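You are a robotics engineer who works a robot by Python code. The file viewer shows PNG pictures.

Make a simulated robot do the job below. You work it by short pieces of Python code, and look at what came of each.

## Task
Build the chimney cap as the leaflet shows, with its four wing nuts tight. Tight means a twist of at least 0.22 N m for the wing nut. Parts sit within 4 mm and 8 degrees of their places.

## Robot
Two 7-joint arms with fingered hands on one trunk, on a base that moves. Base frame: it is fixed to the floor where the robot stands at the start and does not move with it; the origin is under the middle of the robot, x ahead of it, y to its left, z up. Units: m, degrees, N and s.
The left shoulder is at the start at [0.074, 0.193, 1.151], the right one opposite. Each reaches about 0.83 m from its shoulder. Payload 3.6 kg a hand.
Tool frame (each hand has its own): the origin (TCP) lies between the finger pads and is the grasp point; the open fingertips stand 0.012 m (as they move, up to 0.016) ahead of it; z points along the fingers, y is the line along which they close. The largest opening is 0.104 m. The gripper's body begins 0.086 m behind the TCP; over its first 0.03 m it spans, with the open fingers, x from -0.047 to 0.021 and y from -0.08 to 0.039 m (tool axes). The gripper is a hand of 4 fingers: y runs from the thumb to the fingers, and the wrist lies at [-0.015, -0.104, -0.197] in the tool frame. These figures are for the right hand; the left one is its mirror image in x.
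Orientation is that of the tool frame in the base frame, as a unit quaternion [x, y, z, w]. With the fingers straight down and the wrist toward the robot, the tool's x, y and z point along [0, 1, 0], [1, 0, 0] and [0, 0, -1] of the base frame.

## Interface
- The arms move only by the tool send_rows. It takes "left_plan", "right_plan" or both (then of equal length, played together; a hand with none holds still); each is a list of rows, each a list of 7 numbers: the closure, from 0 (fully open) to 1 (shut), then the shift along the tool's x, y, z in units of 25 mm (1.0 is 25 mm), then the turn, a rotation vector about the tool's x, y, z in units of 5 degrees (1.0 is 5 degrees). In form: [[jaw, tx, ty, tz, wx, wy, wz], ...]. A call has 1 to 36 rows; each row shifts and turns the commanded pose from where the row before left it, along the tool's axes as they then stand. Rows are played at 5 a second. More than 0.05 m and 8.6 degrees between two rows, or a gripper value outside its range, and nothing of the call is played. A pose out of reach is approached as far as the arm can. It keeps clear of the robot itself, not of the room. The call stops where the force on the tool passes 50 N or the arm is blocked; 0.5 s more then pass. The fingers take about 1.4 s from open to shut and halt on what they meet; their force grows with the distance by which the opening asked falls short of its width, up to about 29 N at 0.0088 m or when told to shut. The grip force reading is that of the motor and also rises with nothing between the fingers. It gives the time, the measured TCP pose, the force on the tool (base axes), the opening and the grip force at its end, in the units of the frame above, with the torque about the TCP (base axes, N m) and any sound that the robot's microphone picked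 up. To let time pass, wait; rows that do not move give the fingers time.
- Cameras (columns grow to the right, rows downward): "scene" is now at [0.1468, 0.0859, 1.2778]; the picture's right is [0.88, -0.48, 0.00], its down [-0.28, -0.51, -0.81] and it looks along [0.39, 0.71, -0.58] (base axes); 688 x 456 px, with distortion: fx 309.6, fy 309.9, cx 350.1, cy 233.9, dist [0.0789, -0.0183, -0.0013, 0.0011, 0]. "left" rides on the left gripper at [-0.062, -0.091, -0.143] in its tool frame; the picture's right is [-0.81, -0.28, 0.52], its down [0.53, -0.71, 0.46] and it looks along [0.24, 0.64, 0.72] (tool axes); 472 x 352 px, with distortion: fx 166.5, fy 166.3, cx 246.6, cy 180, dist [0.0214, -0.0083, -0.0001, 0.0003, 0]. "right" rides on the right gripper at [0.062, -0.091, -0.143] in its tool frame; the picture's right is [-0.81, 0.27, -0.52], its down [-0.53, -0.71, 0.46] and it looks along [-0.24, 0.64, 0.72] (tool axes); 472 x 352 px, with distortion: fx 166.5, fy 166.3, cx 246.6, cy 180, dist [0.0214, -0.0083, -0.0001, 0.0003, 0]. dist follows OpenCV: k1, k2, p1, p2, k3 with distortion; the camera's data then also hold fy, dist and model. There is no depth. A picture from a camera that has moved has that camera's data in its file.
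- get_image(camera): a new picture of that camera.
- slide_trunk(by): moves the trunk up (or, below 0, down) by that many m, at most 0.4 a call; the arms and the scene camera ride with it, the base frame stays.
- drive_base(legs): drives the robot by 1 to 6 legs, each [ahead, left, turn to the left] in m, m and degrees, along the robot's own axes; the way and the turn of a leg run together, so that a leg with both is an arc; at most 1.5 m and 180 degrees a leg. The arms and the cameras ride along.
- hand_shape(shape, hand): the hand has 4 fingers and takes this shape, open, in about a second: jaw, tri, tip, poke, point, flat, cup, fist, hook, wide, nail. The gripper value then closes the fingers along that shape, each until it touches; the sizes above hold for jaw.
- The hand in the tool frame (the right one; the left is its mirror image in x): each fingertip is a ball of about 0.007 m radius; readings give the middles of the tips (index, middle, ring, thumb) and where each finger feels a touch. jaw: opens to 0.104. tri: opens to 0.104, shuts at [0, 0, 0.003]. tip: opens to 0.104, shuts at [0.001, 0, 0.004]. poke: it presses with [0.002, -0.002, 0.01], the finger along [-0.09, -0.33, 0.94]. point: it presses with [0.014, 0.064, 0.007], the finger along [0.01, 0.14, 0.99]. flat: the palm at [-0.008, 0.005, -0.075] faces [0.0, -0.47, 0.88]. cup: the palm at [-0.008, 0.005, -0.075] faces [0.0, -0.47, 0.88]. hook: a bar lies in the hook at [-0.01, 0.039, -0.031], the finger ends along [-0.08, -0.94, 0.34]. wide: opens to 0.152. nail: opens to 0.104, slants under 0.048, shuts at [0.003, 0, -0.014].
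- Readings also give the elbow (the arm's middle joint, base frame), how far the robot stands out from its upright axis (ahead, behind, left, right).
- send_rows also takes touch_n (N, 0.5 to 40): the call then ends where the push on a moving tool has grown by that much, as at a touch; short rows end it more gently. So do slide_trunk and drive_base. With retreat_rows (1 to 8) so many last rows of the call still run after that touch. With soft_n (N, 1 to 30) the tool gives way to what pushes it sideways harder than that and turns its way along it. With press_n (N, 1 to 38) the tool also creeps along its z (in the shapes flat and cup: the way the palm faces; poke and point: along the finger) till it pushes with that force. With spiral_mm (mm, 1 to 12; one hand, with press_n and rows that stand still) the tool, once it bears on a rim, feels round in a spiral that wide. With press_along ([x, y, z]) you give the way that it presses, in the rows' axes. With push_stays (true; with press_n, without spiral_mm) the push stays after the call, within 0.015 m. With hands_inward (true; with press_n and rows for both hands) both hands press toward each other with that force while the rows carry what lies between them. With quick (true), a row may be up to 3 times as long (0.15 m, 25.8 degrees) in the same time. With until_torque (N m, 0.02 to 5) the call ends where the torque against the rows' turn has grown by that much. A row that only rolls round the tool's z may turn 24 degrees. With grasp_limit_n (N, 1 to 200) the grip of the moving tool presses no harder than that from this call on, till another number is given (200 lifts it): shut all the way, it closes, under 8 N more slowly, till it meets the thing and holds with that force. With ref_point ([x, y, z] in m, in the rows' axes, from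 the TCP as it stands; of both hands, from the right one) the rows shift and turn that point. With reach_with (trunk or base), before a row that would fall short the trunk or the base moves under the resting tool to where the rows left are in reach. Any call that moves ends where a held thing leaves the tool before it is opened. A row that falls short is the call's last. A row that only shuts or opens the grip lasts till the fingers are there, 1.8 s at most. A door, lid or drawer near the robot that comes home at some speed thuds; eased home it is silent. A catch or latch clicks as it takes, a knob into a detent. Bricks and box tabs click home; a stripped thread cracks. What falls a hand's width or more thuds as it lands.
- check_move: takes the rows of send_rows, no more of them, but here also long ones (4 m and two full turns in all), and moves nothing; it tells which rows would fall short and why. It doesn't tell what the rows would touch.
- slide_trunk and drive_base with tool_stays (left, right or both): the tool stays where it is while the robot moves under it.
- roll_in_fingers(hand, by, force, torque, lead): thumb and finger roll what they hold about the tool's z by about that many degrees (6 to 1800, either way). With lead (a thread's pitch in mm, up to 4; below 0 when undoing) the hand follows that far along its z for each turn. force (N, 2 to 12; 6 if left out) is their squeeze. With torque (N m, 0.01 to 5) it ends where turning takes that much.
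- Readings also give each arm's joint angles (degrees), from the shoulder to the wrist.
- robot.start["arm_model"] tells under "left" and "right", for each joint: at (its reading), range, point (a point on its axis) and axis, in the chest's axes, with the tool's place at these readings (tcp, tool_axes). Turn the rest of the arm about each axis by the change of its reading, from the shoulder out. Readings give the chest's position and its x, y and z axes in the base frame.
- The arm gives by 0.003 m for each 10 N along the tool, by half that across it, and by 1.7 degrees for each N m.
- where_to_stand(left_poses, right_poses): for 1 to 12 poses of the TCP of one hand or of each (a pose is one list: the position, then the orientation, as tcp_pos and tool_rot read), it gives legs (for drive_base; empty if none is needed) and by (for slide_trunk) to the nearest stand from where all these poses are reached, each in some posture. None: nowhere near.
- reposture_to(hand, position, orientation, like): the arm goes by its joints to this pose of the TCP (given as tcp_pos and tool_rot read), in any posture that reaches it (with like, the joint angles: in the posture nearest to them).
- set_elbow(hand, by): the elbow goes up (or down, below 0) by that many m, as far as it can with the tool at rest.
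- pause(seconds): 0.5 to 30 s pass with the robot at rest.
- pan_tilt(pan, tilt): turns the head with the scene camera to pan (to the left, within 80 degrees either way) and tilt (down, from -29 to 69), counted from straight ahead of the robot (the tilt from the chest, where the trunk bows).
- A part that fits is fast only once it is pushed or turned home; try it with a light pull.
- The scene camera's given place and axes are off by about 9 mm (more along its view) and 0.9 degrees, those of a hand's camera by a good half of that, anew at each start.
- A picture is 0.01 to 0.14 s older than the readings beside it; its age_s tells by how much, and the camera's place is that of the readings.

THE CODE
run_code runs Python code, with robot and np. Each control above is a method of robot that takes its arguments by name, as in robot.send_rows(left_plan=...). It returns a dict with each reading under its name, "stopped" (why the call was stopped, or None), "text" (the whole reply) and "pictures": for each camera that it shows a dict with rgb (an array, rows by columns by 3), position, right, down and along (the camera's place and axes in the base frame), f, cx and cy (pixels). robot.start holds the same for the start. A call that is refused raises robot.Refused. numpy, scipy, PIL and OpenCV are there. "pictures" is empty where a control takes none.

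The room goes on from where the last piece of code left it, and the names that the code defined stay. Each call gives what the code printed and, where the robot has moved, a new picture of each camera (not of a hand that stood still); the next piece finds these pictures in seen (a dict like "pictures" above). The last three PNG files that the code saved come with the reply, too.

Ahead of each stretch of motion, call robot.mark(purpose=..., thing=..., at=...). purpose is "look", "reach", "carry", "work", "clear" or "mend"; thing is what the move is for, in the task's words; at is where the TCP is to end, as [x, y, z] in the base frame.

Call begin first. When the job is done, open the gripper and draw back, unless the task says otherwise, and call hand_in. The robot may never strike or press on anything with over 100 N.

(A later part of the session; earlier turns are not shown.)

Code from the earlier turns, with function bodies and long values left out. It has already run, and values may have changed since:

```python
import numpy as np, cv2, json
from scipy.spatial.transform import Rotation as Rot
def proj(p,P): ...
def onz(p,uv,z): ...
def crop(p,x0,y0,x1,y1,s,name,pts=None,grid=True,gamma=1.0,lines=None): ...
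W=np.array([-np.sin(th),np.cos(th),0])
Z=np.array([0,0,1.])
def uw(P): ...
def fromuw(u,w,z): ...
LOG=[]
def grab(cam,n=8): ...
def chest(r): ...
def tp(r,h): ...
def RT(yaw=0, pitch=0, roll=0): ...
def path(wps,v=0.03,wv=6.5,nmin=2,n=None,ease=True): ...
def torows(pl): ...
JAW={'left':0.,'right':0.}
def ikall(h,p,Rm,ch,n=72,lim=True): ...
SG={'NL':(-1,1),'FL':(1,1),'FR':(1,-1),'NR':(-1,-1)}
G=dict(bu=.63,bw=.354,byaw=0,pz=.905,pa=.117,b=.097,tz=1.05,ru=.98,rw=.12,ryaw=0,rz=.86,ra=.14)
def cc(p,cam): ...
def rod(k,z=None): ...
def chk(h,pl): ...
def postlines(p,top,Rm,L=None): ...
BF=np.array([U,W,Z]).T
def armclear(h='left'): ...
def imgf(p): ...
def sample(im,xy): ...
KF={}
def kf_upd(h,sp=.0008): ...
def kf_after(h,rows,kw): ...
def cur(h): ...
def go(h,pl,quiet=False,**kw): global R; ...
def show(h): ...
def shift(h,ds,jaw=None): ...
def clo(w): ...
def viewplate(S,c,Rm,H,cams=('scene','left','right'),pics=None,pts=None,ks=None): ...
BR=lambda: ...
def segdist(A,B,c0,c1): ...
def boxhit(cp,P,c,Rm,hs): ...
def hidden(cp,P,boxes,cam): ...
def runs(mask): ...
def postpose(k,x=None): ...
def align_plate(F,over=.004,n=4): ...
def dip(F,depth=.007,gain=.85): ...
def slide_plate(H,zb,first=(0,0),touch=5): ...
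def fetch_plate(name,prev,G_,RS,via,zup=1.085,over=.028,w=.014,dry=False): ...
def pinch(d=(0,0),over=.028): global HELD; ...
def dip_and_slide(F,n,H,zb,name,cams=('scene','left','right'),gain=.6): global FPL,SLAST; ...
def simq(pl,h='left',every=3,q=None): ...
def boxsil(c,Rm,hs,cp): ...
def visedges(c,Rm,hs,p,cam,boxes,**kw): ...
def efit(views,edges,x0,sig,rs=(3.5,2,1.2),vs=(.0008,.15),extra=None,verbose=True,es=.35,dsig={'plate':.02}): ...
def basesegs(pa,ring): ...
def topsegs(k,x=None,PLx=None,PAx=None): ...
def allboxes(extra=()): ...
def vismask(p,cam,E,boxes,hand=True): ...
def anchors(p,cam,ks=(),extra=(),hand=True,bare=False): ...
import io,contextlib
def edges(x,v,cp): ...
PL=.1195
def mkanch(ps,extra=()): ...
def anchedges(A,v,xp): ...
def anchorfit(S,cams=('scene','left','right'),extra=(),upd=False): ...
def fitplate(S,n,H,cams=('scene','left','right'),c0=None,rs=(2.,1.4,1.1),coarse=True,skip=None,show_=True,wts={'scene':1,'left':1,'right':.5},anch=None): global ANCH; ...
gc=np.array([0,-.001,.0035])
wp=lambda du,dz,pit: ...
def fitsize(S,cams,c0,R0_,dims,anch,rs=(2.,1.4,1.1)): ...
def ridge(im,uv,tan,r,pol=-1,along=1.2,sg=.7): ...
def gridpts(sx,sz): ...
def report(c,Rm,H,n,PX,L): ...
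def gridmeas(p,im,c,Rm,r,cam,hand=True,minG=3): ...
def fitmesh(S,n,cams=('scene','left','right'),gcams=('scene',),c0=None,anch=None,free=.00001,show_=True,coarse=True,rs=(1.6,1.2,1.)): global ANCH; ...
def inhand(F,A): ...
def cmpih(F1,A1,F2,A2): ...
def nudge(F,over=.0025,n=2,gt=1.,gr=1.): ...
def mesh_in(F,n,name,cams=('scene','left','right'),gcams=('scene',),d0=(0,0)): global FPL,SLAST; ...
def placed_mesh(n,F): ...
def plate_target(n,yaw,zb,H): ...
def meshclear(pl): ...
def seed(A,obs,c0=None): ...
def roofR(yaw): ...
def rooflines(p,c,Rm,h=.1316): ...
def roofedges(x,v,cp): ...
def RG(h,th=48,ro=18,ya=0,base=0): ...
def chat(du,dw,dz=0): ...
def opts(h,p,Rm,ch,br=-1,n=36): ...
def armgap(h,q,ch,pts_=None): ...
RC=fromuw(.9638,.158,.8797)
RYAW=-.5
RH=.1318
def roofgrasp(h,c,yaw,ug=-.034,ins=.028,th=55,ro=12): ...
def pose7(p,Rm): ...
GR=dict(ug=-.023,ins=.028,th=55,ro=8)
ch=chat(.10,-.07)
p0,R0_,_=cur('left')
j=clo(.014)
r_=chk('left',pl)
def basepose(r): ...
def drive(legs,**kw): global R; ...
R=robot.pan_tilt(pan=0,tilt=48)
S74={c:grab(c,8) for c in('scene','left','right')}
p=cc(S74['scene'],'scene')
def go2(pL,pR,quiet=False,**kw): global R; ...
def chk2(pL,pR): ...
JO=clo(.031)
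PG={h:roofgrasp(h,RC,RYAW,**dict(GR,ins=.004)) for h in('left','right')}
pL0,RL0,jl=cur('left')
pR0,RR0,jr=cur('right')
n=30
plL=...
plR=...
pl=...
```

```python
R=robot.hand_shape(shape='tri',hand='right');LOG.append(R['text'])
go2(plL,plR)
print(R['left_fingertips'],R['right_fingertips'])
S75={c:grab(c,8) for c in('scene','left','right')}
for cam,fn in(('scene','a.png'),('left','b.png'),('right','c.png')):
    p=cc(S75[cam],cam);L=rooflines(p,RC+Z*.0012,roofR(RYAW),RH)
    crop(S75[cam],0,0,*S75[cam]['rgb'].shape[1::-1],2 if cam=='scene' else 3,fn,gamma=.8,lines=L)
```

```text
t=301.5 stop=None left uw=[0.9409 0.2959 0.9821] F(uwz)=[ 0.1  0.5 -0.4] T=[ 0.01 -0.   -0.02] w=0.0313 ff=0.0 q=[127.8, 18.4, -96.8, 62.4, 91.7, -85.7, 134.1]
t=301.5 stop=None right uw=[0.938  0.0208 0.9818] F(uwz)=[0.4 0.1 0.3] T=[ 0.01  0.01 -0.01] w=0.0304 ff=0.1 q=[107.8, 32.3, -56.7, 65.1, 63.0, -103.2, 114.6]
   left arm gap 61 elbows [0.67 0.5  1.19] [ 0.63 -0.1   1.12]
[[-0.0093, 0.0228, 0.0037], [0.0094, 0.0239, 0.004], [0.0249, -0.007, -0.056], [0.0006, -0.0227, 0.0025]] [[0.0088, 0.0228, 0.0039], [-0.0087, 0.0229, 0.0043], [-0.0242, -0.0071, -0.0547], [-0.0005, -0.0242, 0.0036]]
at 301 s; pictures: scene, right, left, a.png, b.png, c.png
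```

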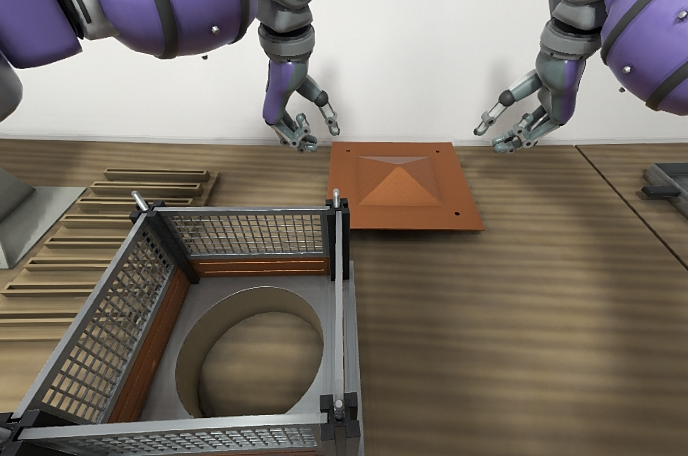

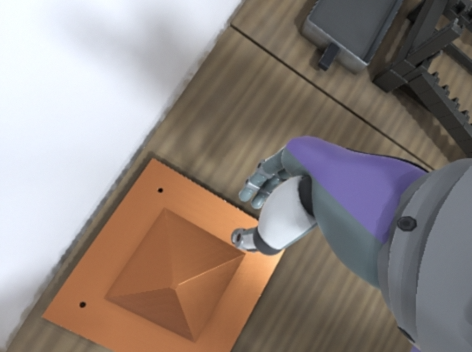

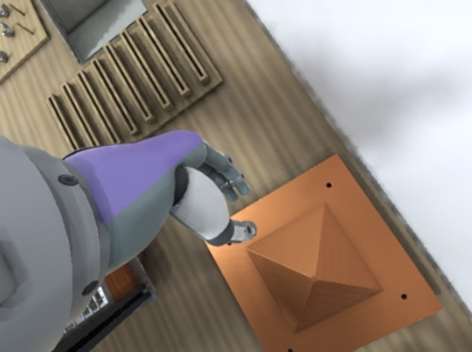

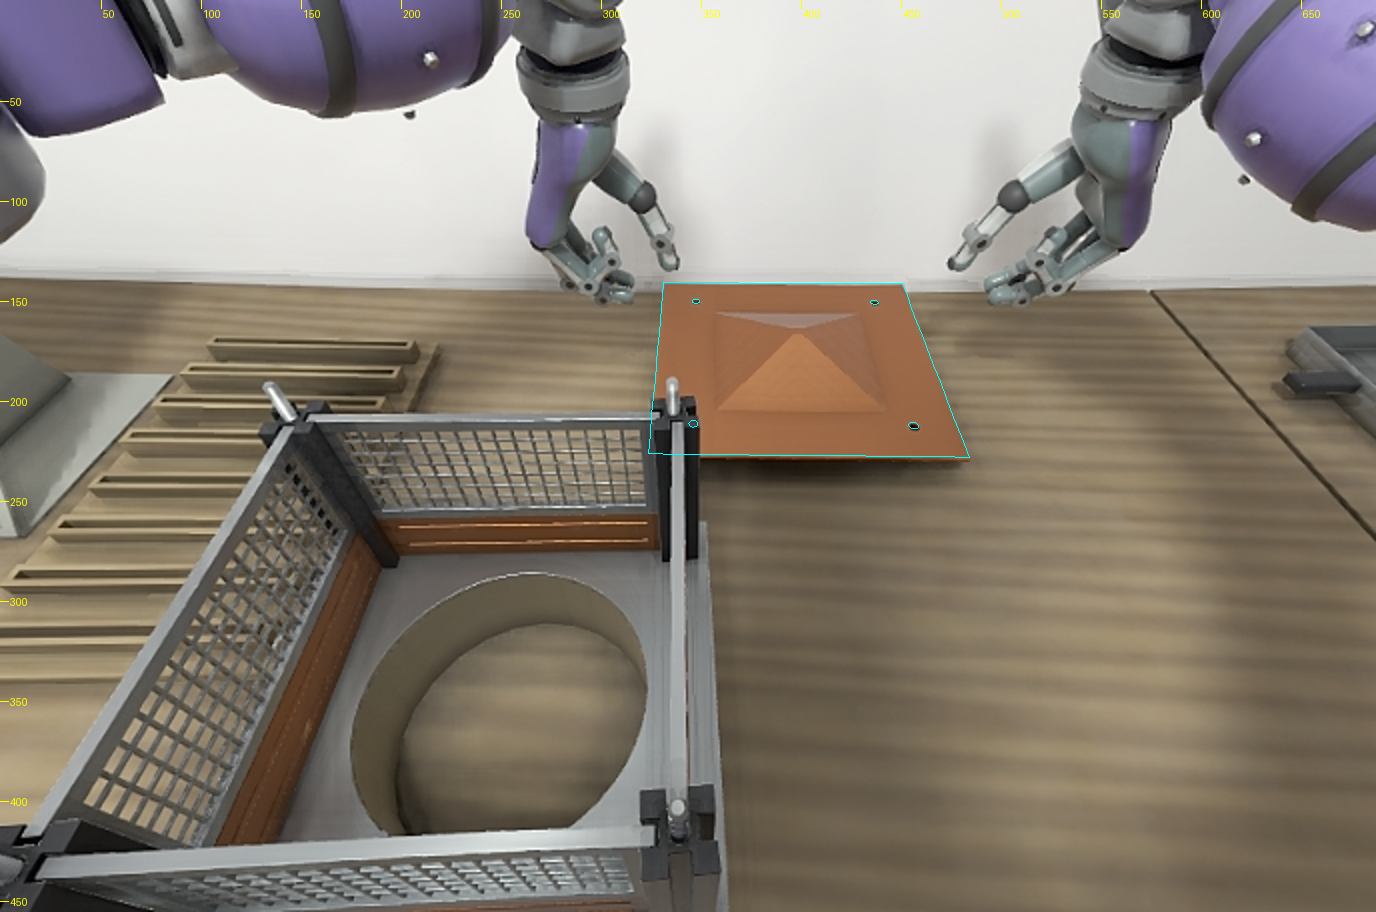

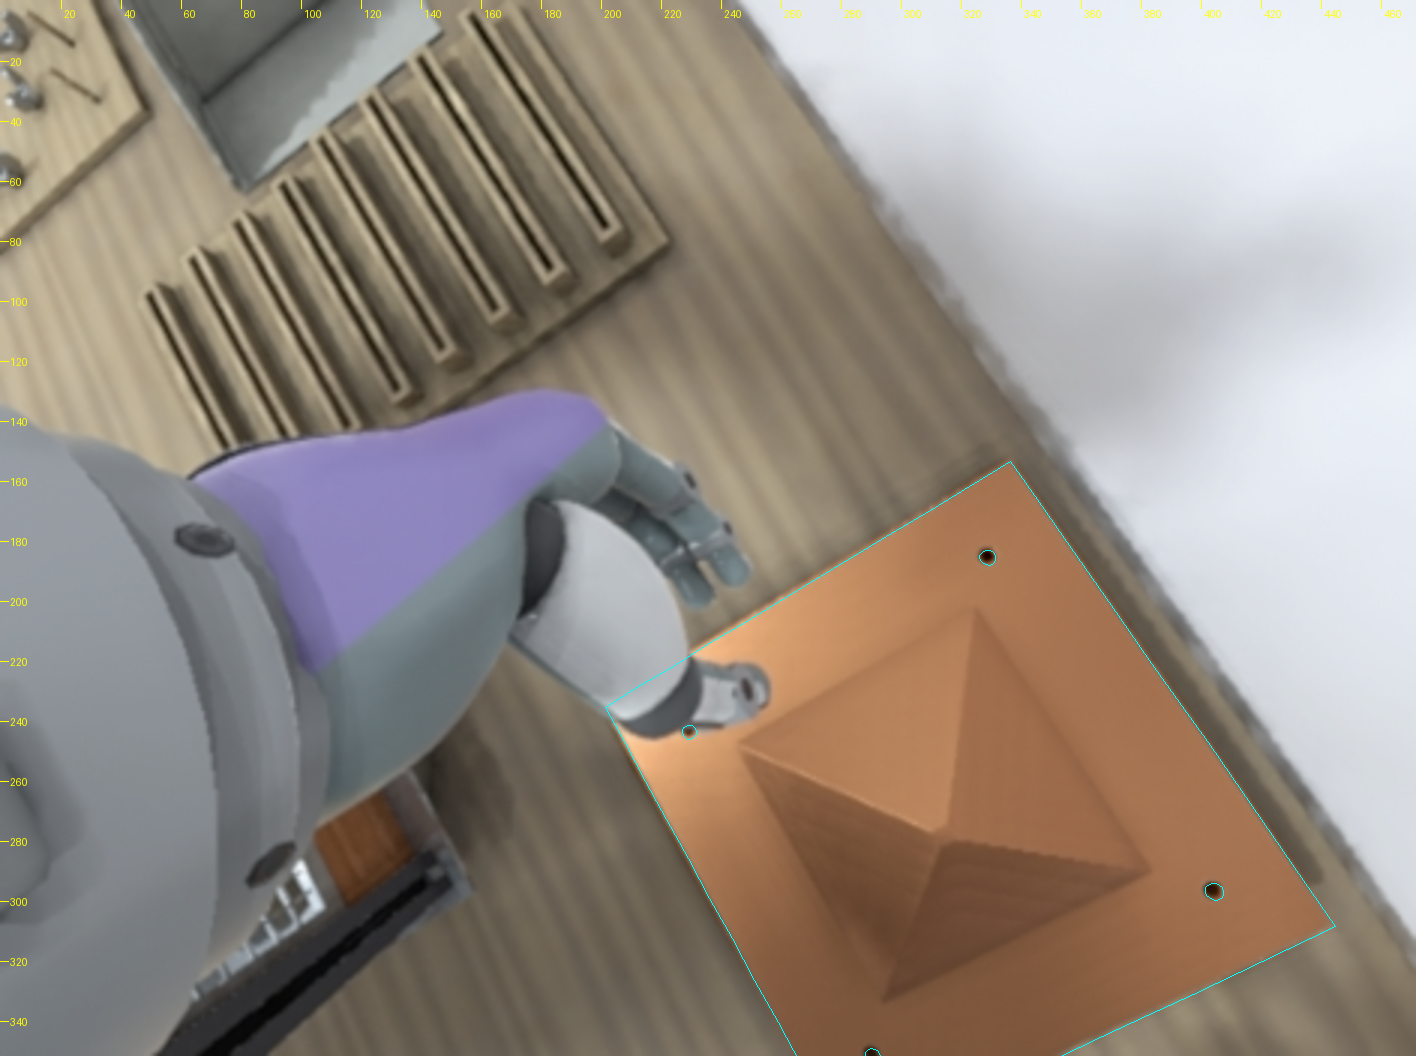

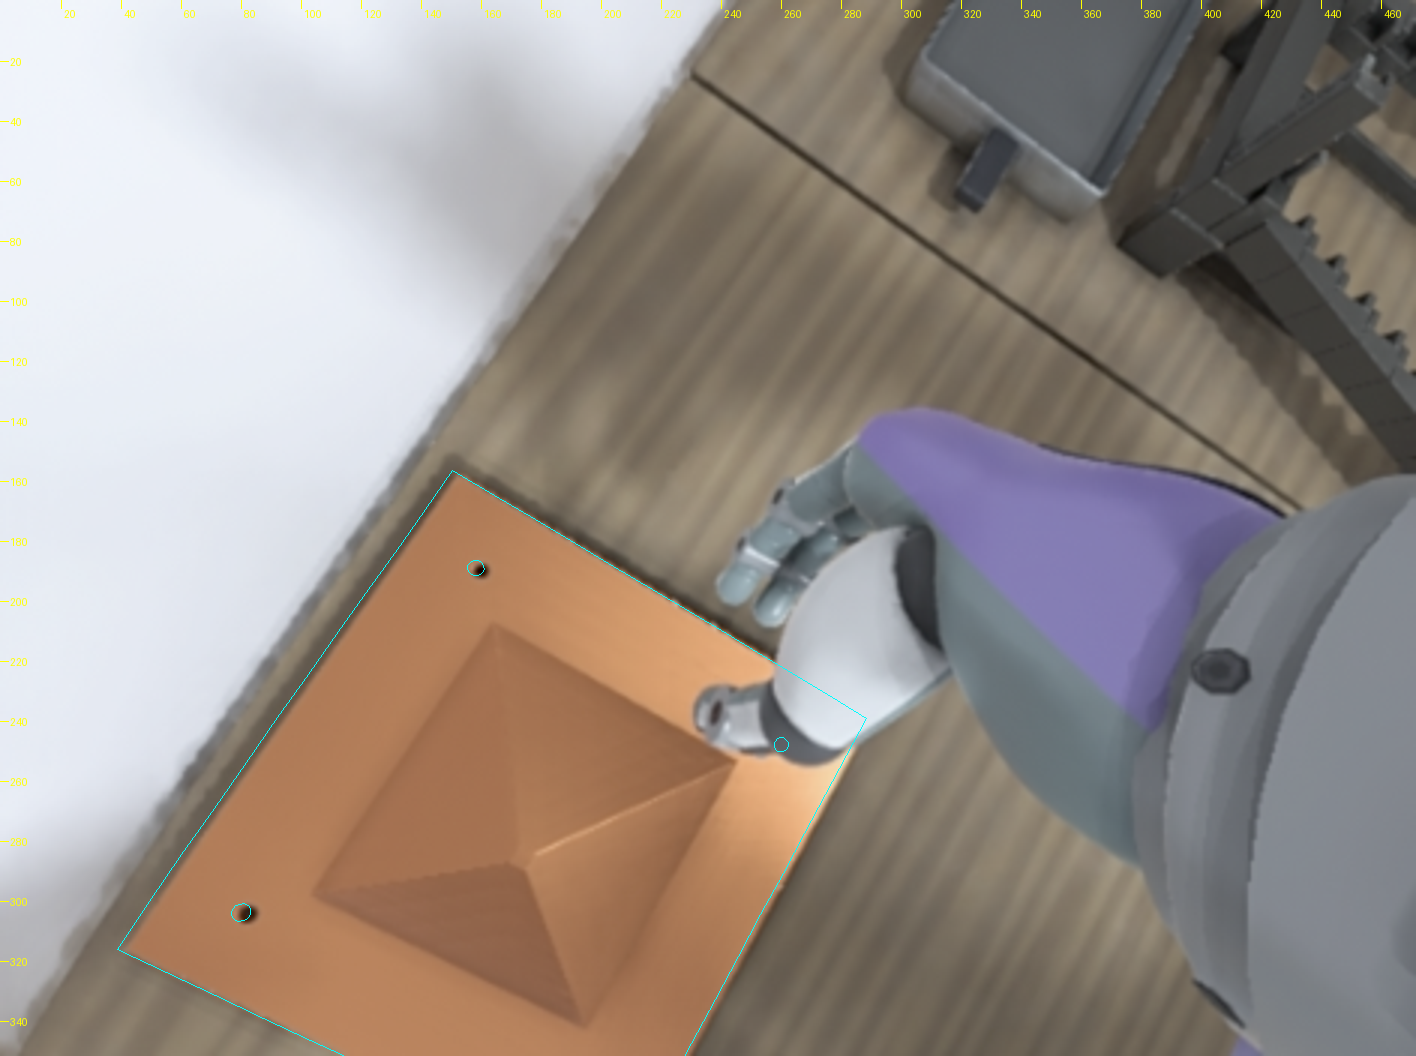

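```python
R=robot.set_elbow(hand='left',by=.025);LOG.append(R['text']);show('left');print(uw(np.array(R['left_elbow'])))
pls={}
for h in('left','right'):
    p0,R0_,j=cur(h);pls[h]=path([(p0,R0_,j),(PG[h][0]+Z*.018,PG[h][1],j)],n=6)
simq(pls['left'],'left',every=2)
go2(pls['left'],pls['right'])
S76={c:grab(c,8) for c in('scene','left','right')}
def holepts(S_,cam,p,c,Rm,skip=()):
    im=imgf(S_[cam]).mean(2);o={}
    for k,(a,b) in dict(NL=(-1,1),FL=(1,1),FR=(1,-1),NR=(-1,-1)).items():
        P=c+Rm@np.array([a*.095,b*.095,0]);q=np.ravel(proj(p,P))
        if k in skip or not(6<q[0]<im.shape[1]-7 and 6<q[1]<im.shape[0]-7): continue
        o[k]=q
    return o
for cam,fn in(('scene','a.png'),('left','b.png'),('right','c.png')):
    p=cc(S76[cam],cam);L=rooflines(p,RC+Z*.0012,roofR(RYAW),RH)
    if cam=='scene': crop(S76[cam],240,90,560,250,4,fn,gamma=.8,lines=L)
    else: crop(S76[cam],0,100,472,352,3,fn,gamma=.8,lines=L)
```

```text
t=302.4 stop=None left uw=[0.9404 0.2957 0.9821] F(uwz)=[ 0.4 -0.  -1.3] T=[ 0.03  0.02 -0.01] w=0.0314 ff=0.1 q=[132.8, 17.2, -106.9, 61.9, 100.4, -80.7, 133.1]
[0.6642 0.4984 1.2149]
0 [0.94 0.29 0.97] [ 132.   17. -107.   62.  100.  -80.  133.] [0.67 0.5  1.21] 0.0 0.127
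2 [0.94 0.29 0.94] [ 129.   17. -108.   62.   98.  -77.  134.] [0.67 0.5  1.2 ] 0.0 0.12
4 [0.94 0.29 0.91] [ 126.   16. -109.   62.   97.  -74.  135.] [0.67 0.49 1.18] 0.0 0.112
5 [0.94 0.29 0.9 ] [ 125.   16. -110.   61.   97.  -73.  135.] [0.67 0.49 1.17] 0.0 0.107
t=304.1 stop=None left uw=[0.9412 0.2893 0.9013] F(uwz)=[-0.5 -0.  -0.3] T=[-0.03 -0.    0.  ] w=0.0314 ff=0.1 q=[125.8, 15.8, -110.6, 61.3, 97.5, -72.5, 134.8]
t=304.1 stop=None right uw=[0.9395 0.0297 0.8991] F(uwz)=[-0.3  0.3  0.1] T=[-0.04  0.01 -0.02] w=0.0304 ff=0.0 q=[99.5, 32.2, -58.2, 65.7, 60.6, -94.6, 115.6]
   left arm gap 51 elbows [0.67 0.49 1.18] [ 0.62 -0.1   1.07]
at 304 s; pictures: scene, right, left, a.png, b.png, c.png
```

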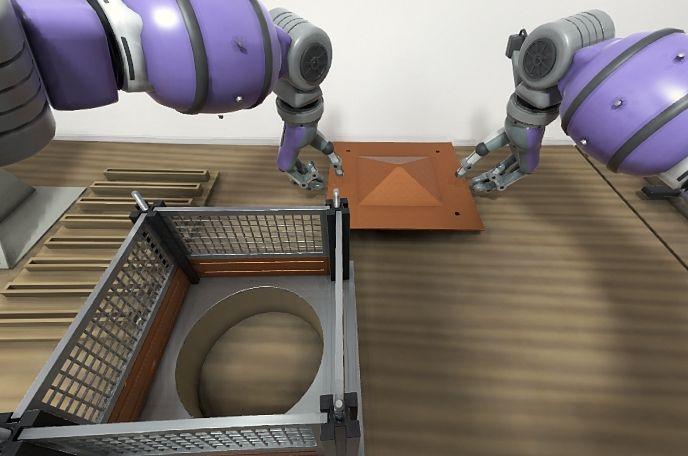

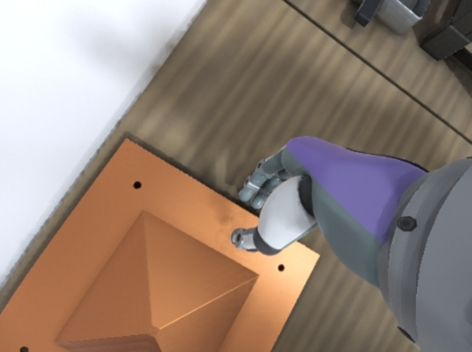

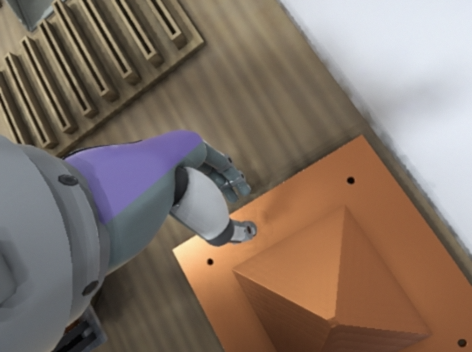

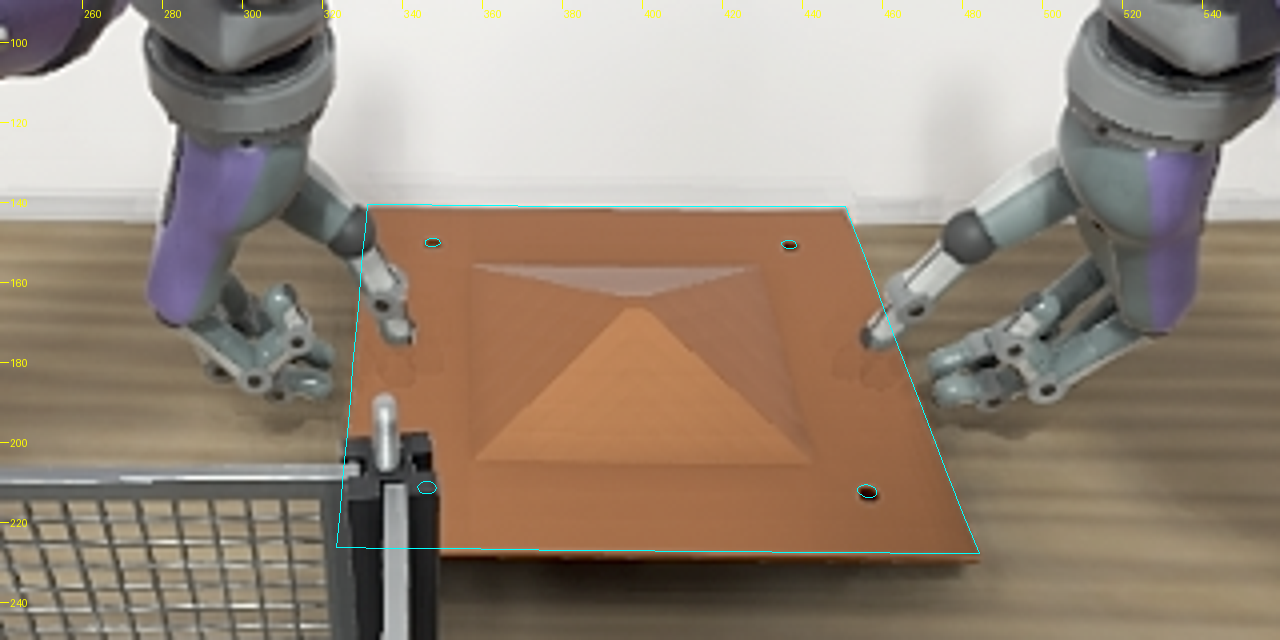

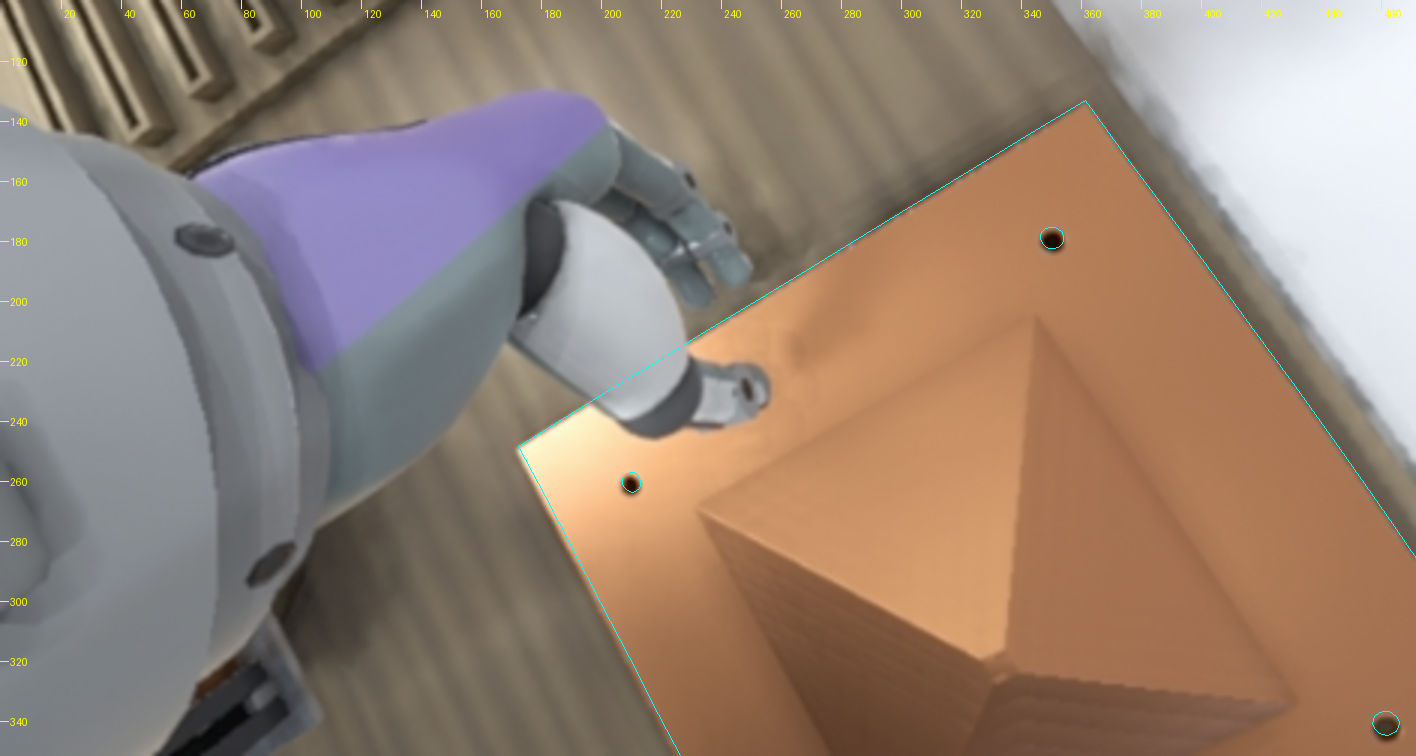

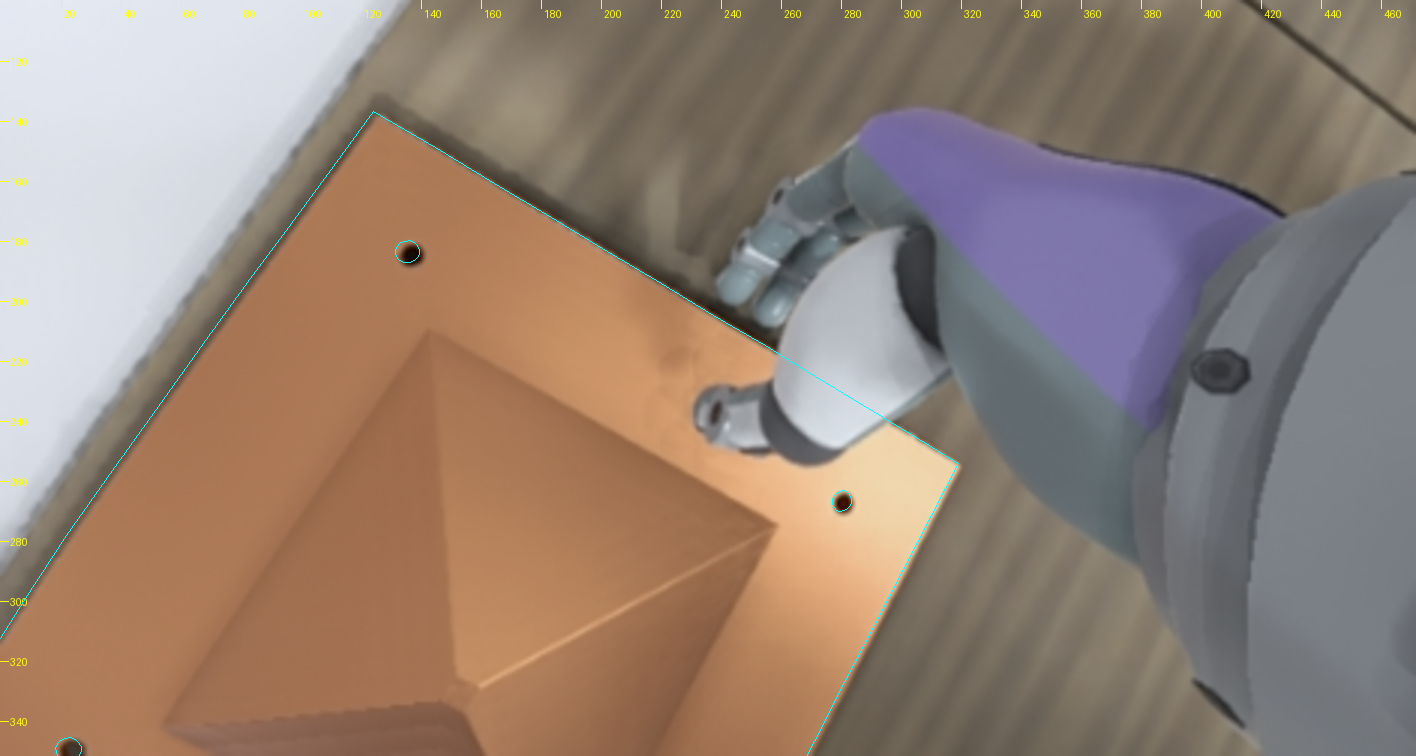

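```python
from scipy.ndimage import map_coordinates
HK=dict(NL=(-1,1),FL=(1,1),FR=(1,-1),NR=(-1,-1))
def holec(S_,cam,p,P,Rm,r0=.004,it=3):
    """centre of a dark hole, as offset in the roof plane"""
    im=imgf(S_[cam])[...,0];g=np.arange(-.009,.00901,.0003);X,Y=np.meshgrid(g,g,indexing='ij');d=np.zeros(2)
    for i in range(it):
        Q=P+(X[...,None]+d[0])*Rm[:,0]+(Y[...,None]+d[1])*Rm[:,1];uv=proj(p,Q.reshape(-1,3))
        if uv.min()<0 or uv[:,0].max()>im.shape[1]-1 or uv[:,1].max()>im.shape[0]-1: return None
        v=map_coordinates(im,uv.T[::-1],order=1).reshape(X.shape);rr=np.hypot(X,Y);bg=np.median(v[(rr>.007)&(rr<.009)]);lo=v[rr<.005].min()
        w=np.clip((bg-v)/(bg-lo+1e-6)*2-.5,0,1)*(rr<.007);d=d+[(w*X).sum()/w.sum(),(w*Y).sum()/w.sum()]
    return P+d[0]*Rm[:,0]+d[1]*Rm[:,1],2*np.sqrt(w.sum()*.0003**2/np.pi),bg-lo
SQ=(((1,1),(1,-1)),((1,-1),(-1,-1)),((-1,-1),(-1,1)),((-1,1),(1,1)))  # far,right,near,left
RTH=.003
def roofE(c,Rm,sel,cp,th=None,h=None):
    o=[];h=h or RH
    for i,t0,t1 in sel:
        a,b=SQ[i];A=c+Rm@np.array([a[0]*h,a[1]*h,0]);B=c+Rm@np.array([b[0]*h,b[1]*h,0]);n=(A+B)/2-c;n/=np.linalg.norm(n)
        if (cp-(A+B)/2)@n>0: A=A-Rm[:,2]*(th or RTH);B=B-Rm[:,2]*(th or RTH)
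        o.append((A+(B-A)*t0,A+(B-A)*t1,max(4,int(30*(t1-t0))),-n,0,'roof'))
    return o
def fitroof(S_,ps,sel,holes,c0,R0_,vs=(.00002,.004),sg=[.005]*3+[.03]*3,rs=(3,2,1.2),quiet=False):
    def pm(x): return c0+x[:3],Rot.from_rotvec(x[3:6]).as_matrix()@R0_
    x=np.zeros(6);ps={v:dict(ps[v],f32=S_[v]['f32'],rgb=S_[v]['rgb']) for v in sel}
    for it in range(2):
        c,Rm=pm(x);HO=[]
        if it:
            for v in holes:
                for k in holes[v]:
                    o=holec(S_,v,VV[v],c+Rm@np.array([*HK[k],0])*.095,Rm)
                    if o: HO.append((v,k,np.ravel(proj(VV[v],o[0])),o[1]))
        def ex(x,pp):
            c,Rm=pm(x);return np.concatenate([np.zeros(0)]+[(np.ravel(proj(pp[v],c+Rm@np.array([*HK[k],0])*.095))-q)/.1 for v,k,q,_ in HO])
        with contextlib.redirect_stdout(io.StringIO()) as o_:
            x,sd,VV,pts=efit(ps,lambda x,v,cp:roofE(*pm(x),sel[v],cp),x,sg,rs=rs if it==0 else (1.2,),vs=vs,extra=ex,dsig={'roof':.3})
    if not quiet: print(o_.getvalue(),end='');print('   holes',[(v[0],k,round(d*1000,1)) for v,k,q,d in HO],(ex(x,VV)*.1).round(1))
    c,Rm=pm(x);print('   roof',uw(c).round(4),'tilt/yaw',Rot.from_matrix(BF.T@Rm).as_rotvec(degrees=True).round(2),'sd',(sd[:3]*1000).round(2),np.degrees(sd[3:6]).round(2))
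    return c,Rm,VV,pts
ps={c:cc(S76[c],c) for c in S76}
SELH={'left':[(0,.03,.85),(2,.5,.97),(3,.02,.15),(3,.5,.97)],'right':[(0,.2,.97),(2,.03,.5),(1,.03,.5),(1,.85,.98)]}
HOH={'left':['FL','NL'],'right':['FR','NR']}
for h in('left','right'):
    c,Rm,_,_=fitroof(S76,ps,{h:SELH[h]},{h:HOH[h]},RC+Z*.0012,roofR(RYAW))
    pt,Rt=tp(R,h);print(h,'closing centre in roof frame',(Rm.T@(pt+Rt@gc-c)*1000).round(1))
p=ps['scene'];im=imgf(S76['scene']);zs=np.arange(.006,-.0101,-.0005)
for w0,w1 in((-.125,-.10),(-.05,.05)):
    P=RC+Z*.0012+roofR(RYAW)@np.array([-RH,0,0])+np.linspace(w0,w1,40)[None,:,None]*roofR(RYAW)[:,1]+zs[:,None,None]*Z
    v=sample(im,proj(p,P.reshape(-1,3)).reshape(len(zs),40,2)).mean(1)
    print([(round(z*1000,1),int(a[0]),int(a[2])) for z,a in zip(zs,v)])
```

```text
left rms 0.10 0.01(19/24) 0.01(13/14) 0.02(3/4) -0.08(14/14) dv [-0. -0. -0.] [ 0. -0. -0.]
   dil {}
   holes [('l', 'FL', np.float32(7.3)), ('l', 'NL', np.float32(7.4))] [ 0. -0. -0.  0.]
   roof [0.9629 0.1569 0.8816] tilt/yaw [-0.1   0.14 -0.57] sd [0.17 0.1  0.24] [0.15 0.13 0.04]
left closing centre in roof frame [-22.7 129.3  17.6]
   right rms 0.10 -0.02(22/23) 0.02(12/14) -0.02(14/14) -0.12(3/4) dv [-0. -0. -0.] [-0.  0.  0.]
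   dil {}
   holes [('r', 'FR', np.float32(7.5)), ('r', 'NR', np.float32(7.6))] [-0. -0.  0.  0.]
   roof [0.9622 0.1586 0.8803] tilt/yaw [ 0.12 -0.12 -0.59] sd [0.15 0.11 0.22] [0.11 0.14 0.04]
right closing centre in roof frame [ -21.  -126.3   16.8]
[(np.float64(6.0), 117, 43), (np.float64(5.5), 117, 43), (np.float64(5.0), 117, 43), (np.float64(4.5), 117, 43), (np.float64(4.0), 117, 43), (np.float64(3.5), 116, 43), (np.float64(3.0), 116, 43), (np.float64(2.5), 116, 43), (np.float64(2.0), 116, 44), (np.float64(1.5), 117, 45), (np.float64(1.0), 117, 46), (np.float64(0.5), 118, 47), (np.float64(-0.0), 118, 48), (np.float64(-0.5), 116, 47), (np.float64(-1.0), 111, 44), (np.float64(-1.5), 106, 41), (np.float64(-2.0), 101, 38), (np.float64(-2.5), 95, 35), (np.float64(-3.0), 89, 31), (np.float64(-3.5), 82, 29), (np.float64(-4.0), 76, 26), (np.float64(-4.5), 69, 23), (np.float64(-5.0), 63, 21), (np.float64(-5.5), 60, 21), (np.float64(-6.0), 56, 20), (np.float64(-6.5), 53, 20), (np.float64(-7.0), 49, 20), (np.float64(-7.5), 46, 20), (np.float64(-8.0), 46, 22), (np.float64(-8.5), 46, 23), (np.float64(-9.0), 46, 25), (np.float64(-9.5), 46, 26), (np.float64(-10.0), 46, 28)]
[(np.float64(6.0), 147, 54), (np.float64(5.5), 147, 54), (np.float64(5.0), 147, 54), (np.float64(4.5), 147, 54), (np.float64(4.0), 147, 55), (np.float64(3.5), 147, 55), (np.float64(3.0), 147, 55), (np.float64(2.5), 147, 56), (np.float64(2.0), 148, 58), (np.float64(1.5), 148, 60), (np.float64(1.0), 149, 61), (np.float64(0.5), 148, 63), (np.float64(-0.0), 144, 61), (np.float64(-0.5), 137, 58), (np.float64(-1.0), 130, 54), (np.float64(-1.5), 121, 49), (np.float64(-2.0), 109, 41), (np.float64(-2.5), 96, 33), (np.float64(-3.0), 84, 26), (np.float64(-3.5), 72, 19), (np.float64(-4.0), 61, 13), (np.float64(-4.5), 52,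 10), (np.float64(-5.0), 43, 7), (np.float64(-5.5), 36, 5), (np.float64(-6.0), 29, 3), (np.float64(-6.5), 23, 1), (np.float64(-7.0), 20, 2), (np.float64(-7.5), 19, 3), (np.float64(-8.0), 19, 4), (np.float64(-8.5), 19, 5), (np.float64(-9.0), 19, 6), (np.float64(-9.5), 19, 6), (np.float64(-10.0), 19, 7)]
at 304 s; pictures: none, as the robot has not moved
```

```python
def shift2(dl,dr,**kw):
    go2(shift('left',dl),shift('right',dr),**kw)
dl=[(.0005,0,-.008),(0,0,-.006),(0,-.001,-.003),(0,-.002,-.0014)]
dr=[(-.0005,0,-.0075),(0,0,-.006),(0,0,-.0028),(0,.001,-.0013)]
shift2(dl,dr,touch_n=3)
if not R['stopped']:
    shift2([(0,-.005,0),(0,-.007,0),(0,-.0065,0),(0,-.004,0)],[(0,.005,0),(0,.0065,0),(0,.006,0),(0,.004,0)],touch_n=3)
print(R['left_fingertips'],R['right_fingertips'])
S77={c:grab(c,8) for c in('scene','left','right')}
ps={c:cc(S77[c],c) for c in S77}
SELH={'left':[(0,.03,.7),(2,.55,.97),(3,.02,.15),(3,.55,.97)],'right':[(0,.3,.97),(2,.03,.45),(1,.03,.45),(1,.85,.98)]}
for h in('left','right'):
    c,Rm,_,_=fitroof(S77,ps,{h:SELH[h]},{h:HOH[h]},RC+Z*.0012,roofR(RYAW),quiet=True)
    pt,Rt=tp(R,h);print(h,'closing centre in roof frame',(Rm.T@(pt+Rt@gc-c)*1000).round(1))
crop(S77['scene'],260,120,540,240,5,'a.png',gamma=.8)
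```

```text
t=305.4 stop=None left uw=[0.942  0.2853 0.8826] F(uwz)=[0.2 0.6 0. ] T=[-0.01 -0.01 -0.04] w=0.0314 ff=0.0 q=[123.7, 15.0, -110.7, 60.4, 96.3, -71.1, 135.2]
t=305.4 stop=None right uw=[0.9397 0.0285 0.8835] F(uwz)=[ 1.  -0.5 -0.1] T=[-0.02  0.03  0.01] w=0.0304 ff=0.1 q=[97.8, 32.0, -58.4, 65.2, 59.8, -92.9, 115.4]
   left arm gap 41 elbows [0.67 0.49 1.17] [ 0.62 -0.1   1.07]
t=306.7 stop=None left uw=[0.9417 0.2646 0.8815] F(uwz)=[-0.8  1.4 -0.3] T=[-0.03 -0.    0.04] w=0.0317 ff=0.0 q=[123.0, 11.7, -109.9, 57.9, 96.1, -71.8, 136.2]
    left_touch: [[-0.0117, 0.0248, -0.01], -, -, -]
t=306.7 stop=None right uw=[0.939  0.0511 0.8823] F(uwz)=[-0.3 -0.1 -0.3] T=[0. 0. 0.] w=0.0307 ff=0.0 q=[97.8, 29.9, -58.5, 65.7, 59.0, -93.6, 117.8]
    right_touch: [[0.01, 0.0243, -0.0078], -, -, -]
   left arm gap 45 elbows [0.68 0.47 1.16] [ 0.62 -0.08  1.07]
[[-0.009, 0.0243, 0.0043], [0.0094, 0.0239, 0.004], [0.0249, -0.007, -0.056], [0.0006, -0.0227, 0.0025]] [[0.0091, 0.0235, 0.0041], [-0.0087, 0.0229, 0.0043], [-0.0242, -0.0071, -0.0547], [-0.0005, -0.0242, 0.0036]]
   roof [0.9623 0.1576 0.881 ] tilt/yaw [-0.01  0.03 -0.66] sd [0.18 0.09 0.21] [0.12 0.12 0.04]
left closing centre in roof frame [-21.5 103.9  -1.8]
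   roof [0.9618 0.1578 0.8796] tilt/yaw [-0.01 -0.18 -0.62] sd [0.17 0.1  0.19] [0.1  0.13 0.04]
right closing centre in roof frame [ -21.3 -104.     0.4]
at 307 s; pictures: scene, right, left, a.png
```

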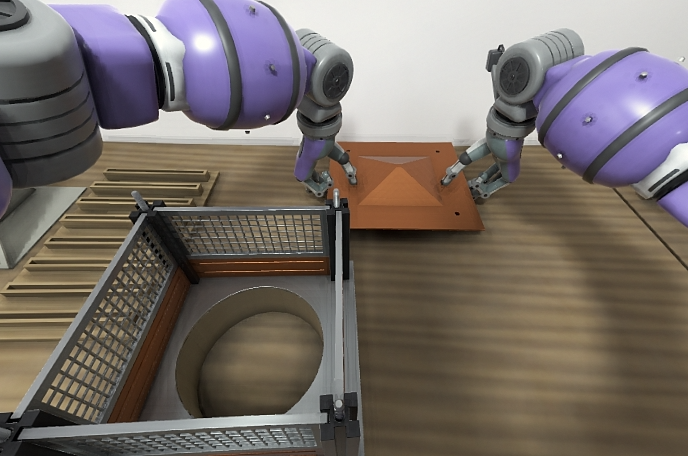

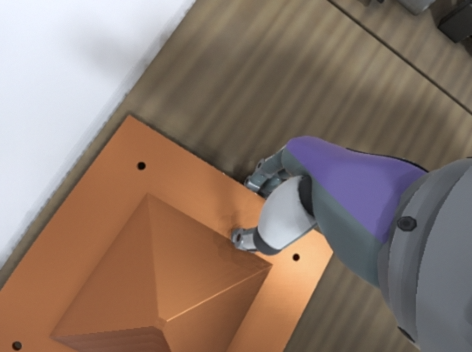

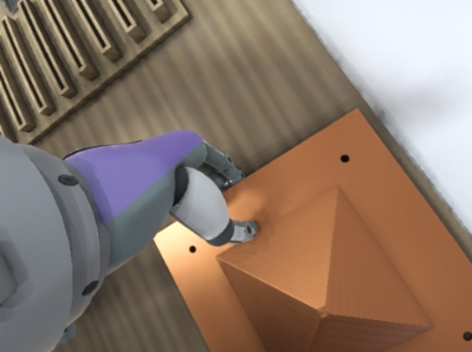

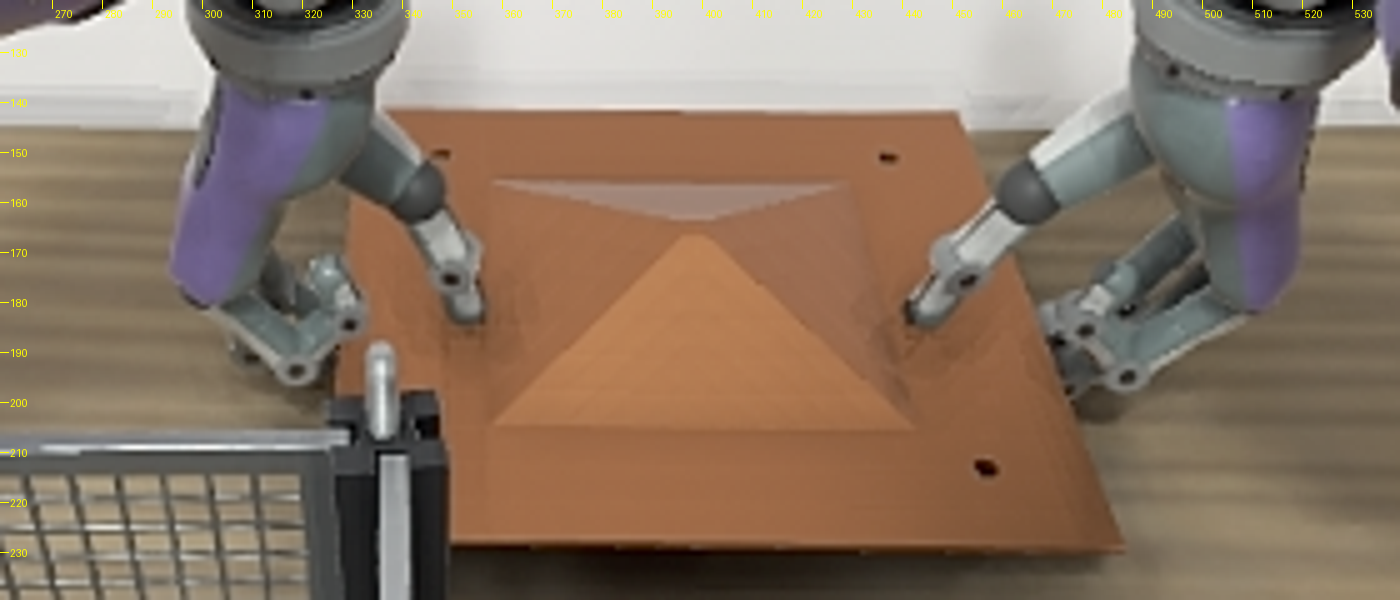

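```python
go2([[1,0,0,0,0,0,0]],[[1,0,0,0,0,0,0]],grasp_limit_n=12)
print(R['left_fingertips'],R['right_fingertips'])
S78={c:grab(c,8) for c in('scene','left','right')}
ps={c:cc(S78[c],c) for c in S78}
def inroof(h,c,Rm):
    pt,Rt=tp(R,h);print('  ',h,'closing centre in roof frame',(Rm.T@(pt+Rt@gc-c)*1000).round(1),'tips',[(Rm.T@(pt+Rt@np.array(t)-c)*1000).round().tolist() for t in np.array(R[h+'_fingertips'])[[0,1,3]]])
for h in('left','right'):
    c,Rm,_,_=fitroof(S78,ps,{h:SELH[h]},{h:HOH[h]},RC+Z*.003,roofR(RYAW),quiet=False,rs=(5,3,2,1.2));inroof(h,c,Rm)
crop(S78['scene'],260,120,540,240,5,'a.png',gamma=.8,lines=rooflines(ps['scene'],c,Rm,RH))
```

```text
t=308.6 stop=None left uw=[0.9415 0.264  0.8823] F(uwz)=[0.4 3.4 0.3] T=[-0.47  0.11 -0.01] w=0.0156 ff=11.9 q=[122.9, 12.3, -109.6, 58.2, 96.4, -71.4, 136.0]
    left_mean force: [-0.85, 1.76, -0.39]
    left_touch: [[-0.0104, 0.0246, -0.0091], [0.0079, 0.0239, -0.0116], -, [0.0054, -0.0108, 0.0098]]
t=308.6 stop=None right uw=[0.9393 0.0505 0.8826] F(uwz)=[ 0.1 -2.7 -0.5] T=[0.37 0.06 0.02] w=0.0142 ff=12.5 q=[97.7, 30.0, -58.2, 65.5, 59.4, -93.4, 117.5]
    right_mean force: [0.37, -1.1, -0.44]
    right_touch: [[0.0098, 0.0244, -0.0082], [-0.0078, 0.022, -0.0108], -, [-0.005, -0.0103, 0.0096]]
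   left arm gap 44 elbows [0.67 0.47 1.16] [ 0.63 -0.09  1.06]
[[-0.0087, 0.0218, 0.0039], [0.009, 0.0125, 0.0028], [0.0249, -0.0072, -0.0622], [0.0, -0.011, 0.0025]] [[0.0088, 0.0209, 0.0032], [-0.0087, 0.0122, 0.0038], [-0.0251, -0.0065, -0.061], [0.0011, -0.0088, 0.0014]]
   left rms 0.12 -0.02(18/20) 0.04(12/12) 0.02(4/4) -0.05(12/12) dv [ 0. -0. -0.] [ 0. -0. -0.]
   dil {}
   holes [('l', 'FL', np.float32(7.6)), ('l', 'NL', np.float32(7.7))] [ 0. -0. -0.  0.]
   roof [0.9631 0.157  0.8815] tilt/yaw [-0.1  -0.07 -0.87] sd [0.17 0.09 0.21] [0.13 0.12 0.04]
   left closing centre in roof frame [-22.9 103.8  -1.2] tips [[-13.0, 122.0, -13.0], [-31.0, 115.0, -10.0], [-24.0, 96.0, 5.0]]
   right rms 0.20 -0.02(20/20) -0.02(11/12) 0.02(12/12) -0.09(3/4) dv [ 0. -0. -0.] [ 0. -0. -0.]
   dil {}
   holes [('r', 'FR', np.float32(7.5)), ('r', 'NR', np.float32(7.8))] [-0. -0.  0.  0.]
   roof [0.9616 0.1574 0.8806] tilt/yaw [ 0.1  -0.16 -0.6 ] sd [0.16 0.1  0.19] [0.1  0.12 0.04]
   right closing centre in roof frame [ -20.9 -104.2   -0. ] tips [[-10.0, -122.0, -11.0], [-28.0, -115.0, -9.0], [-21.0, -99.0, 6.0]]
at 309 s; pictures: scene, right, left, a.png
```

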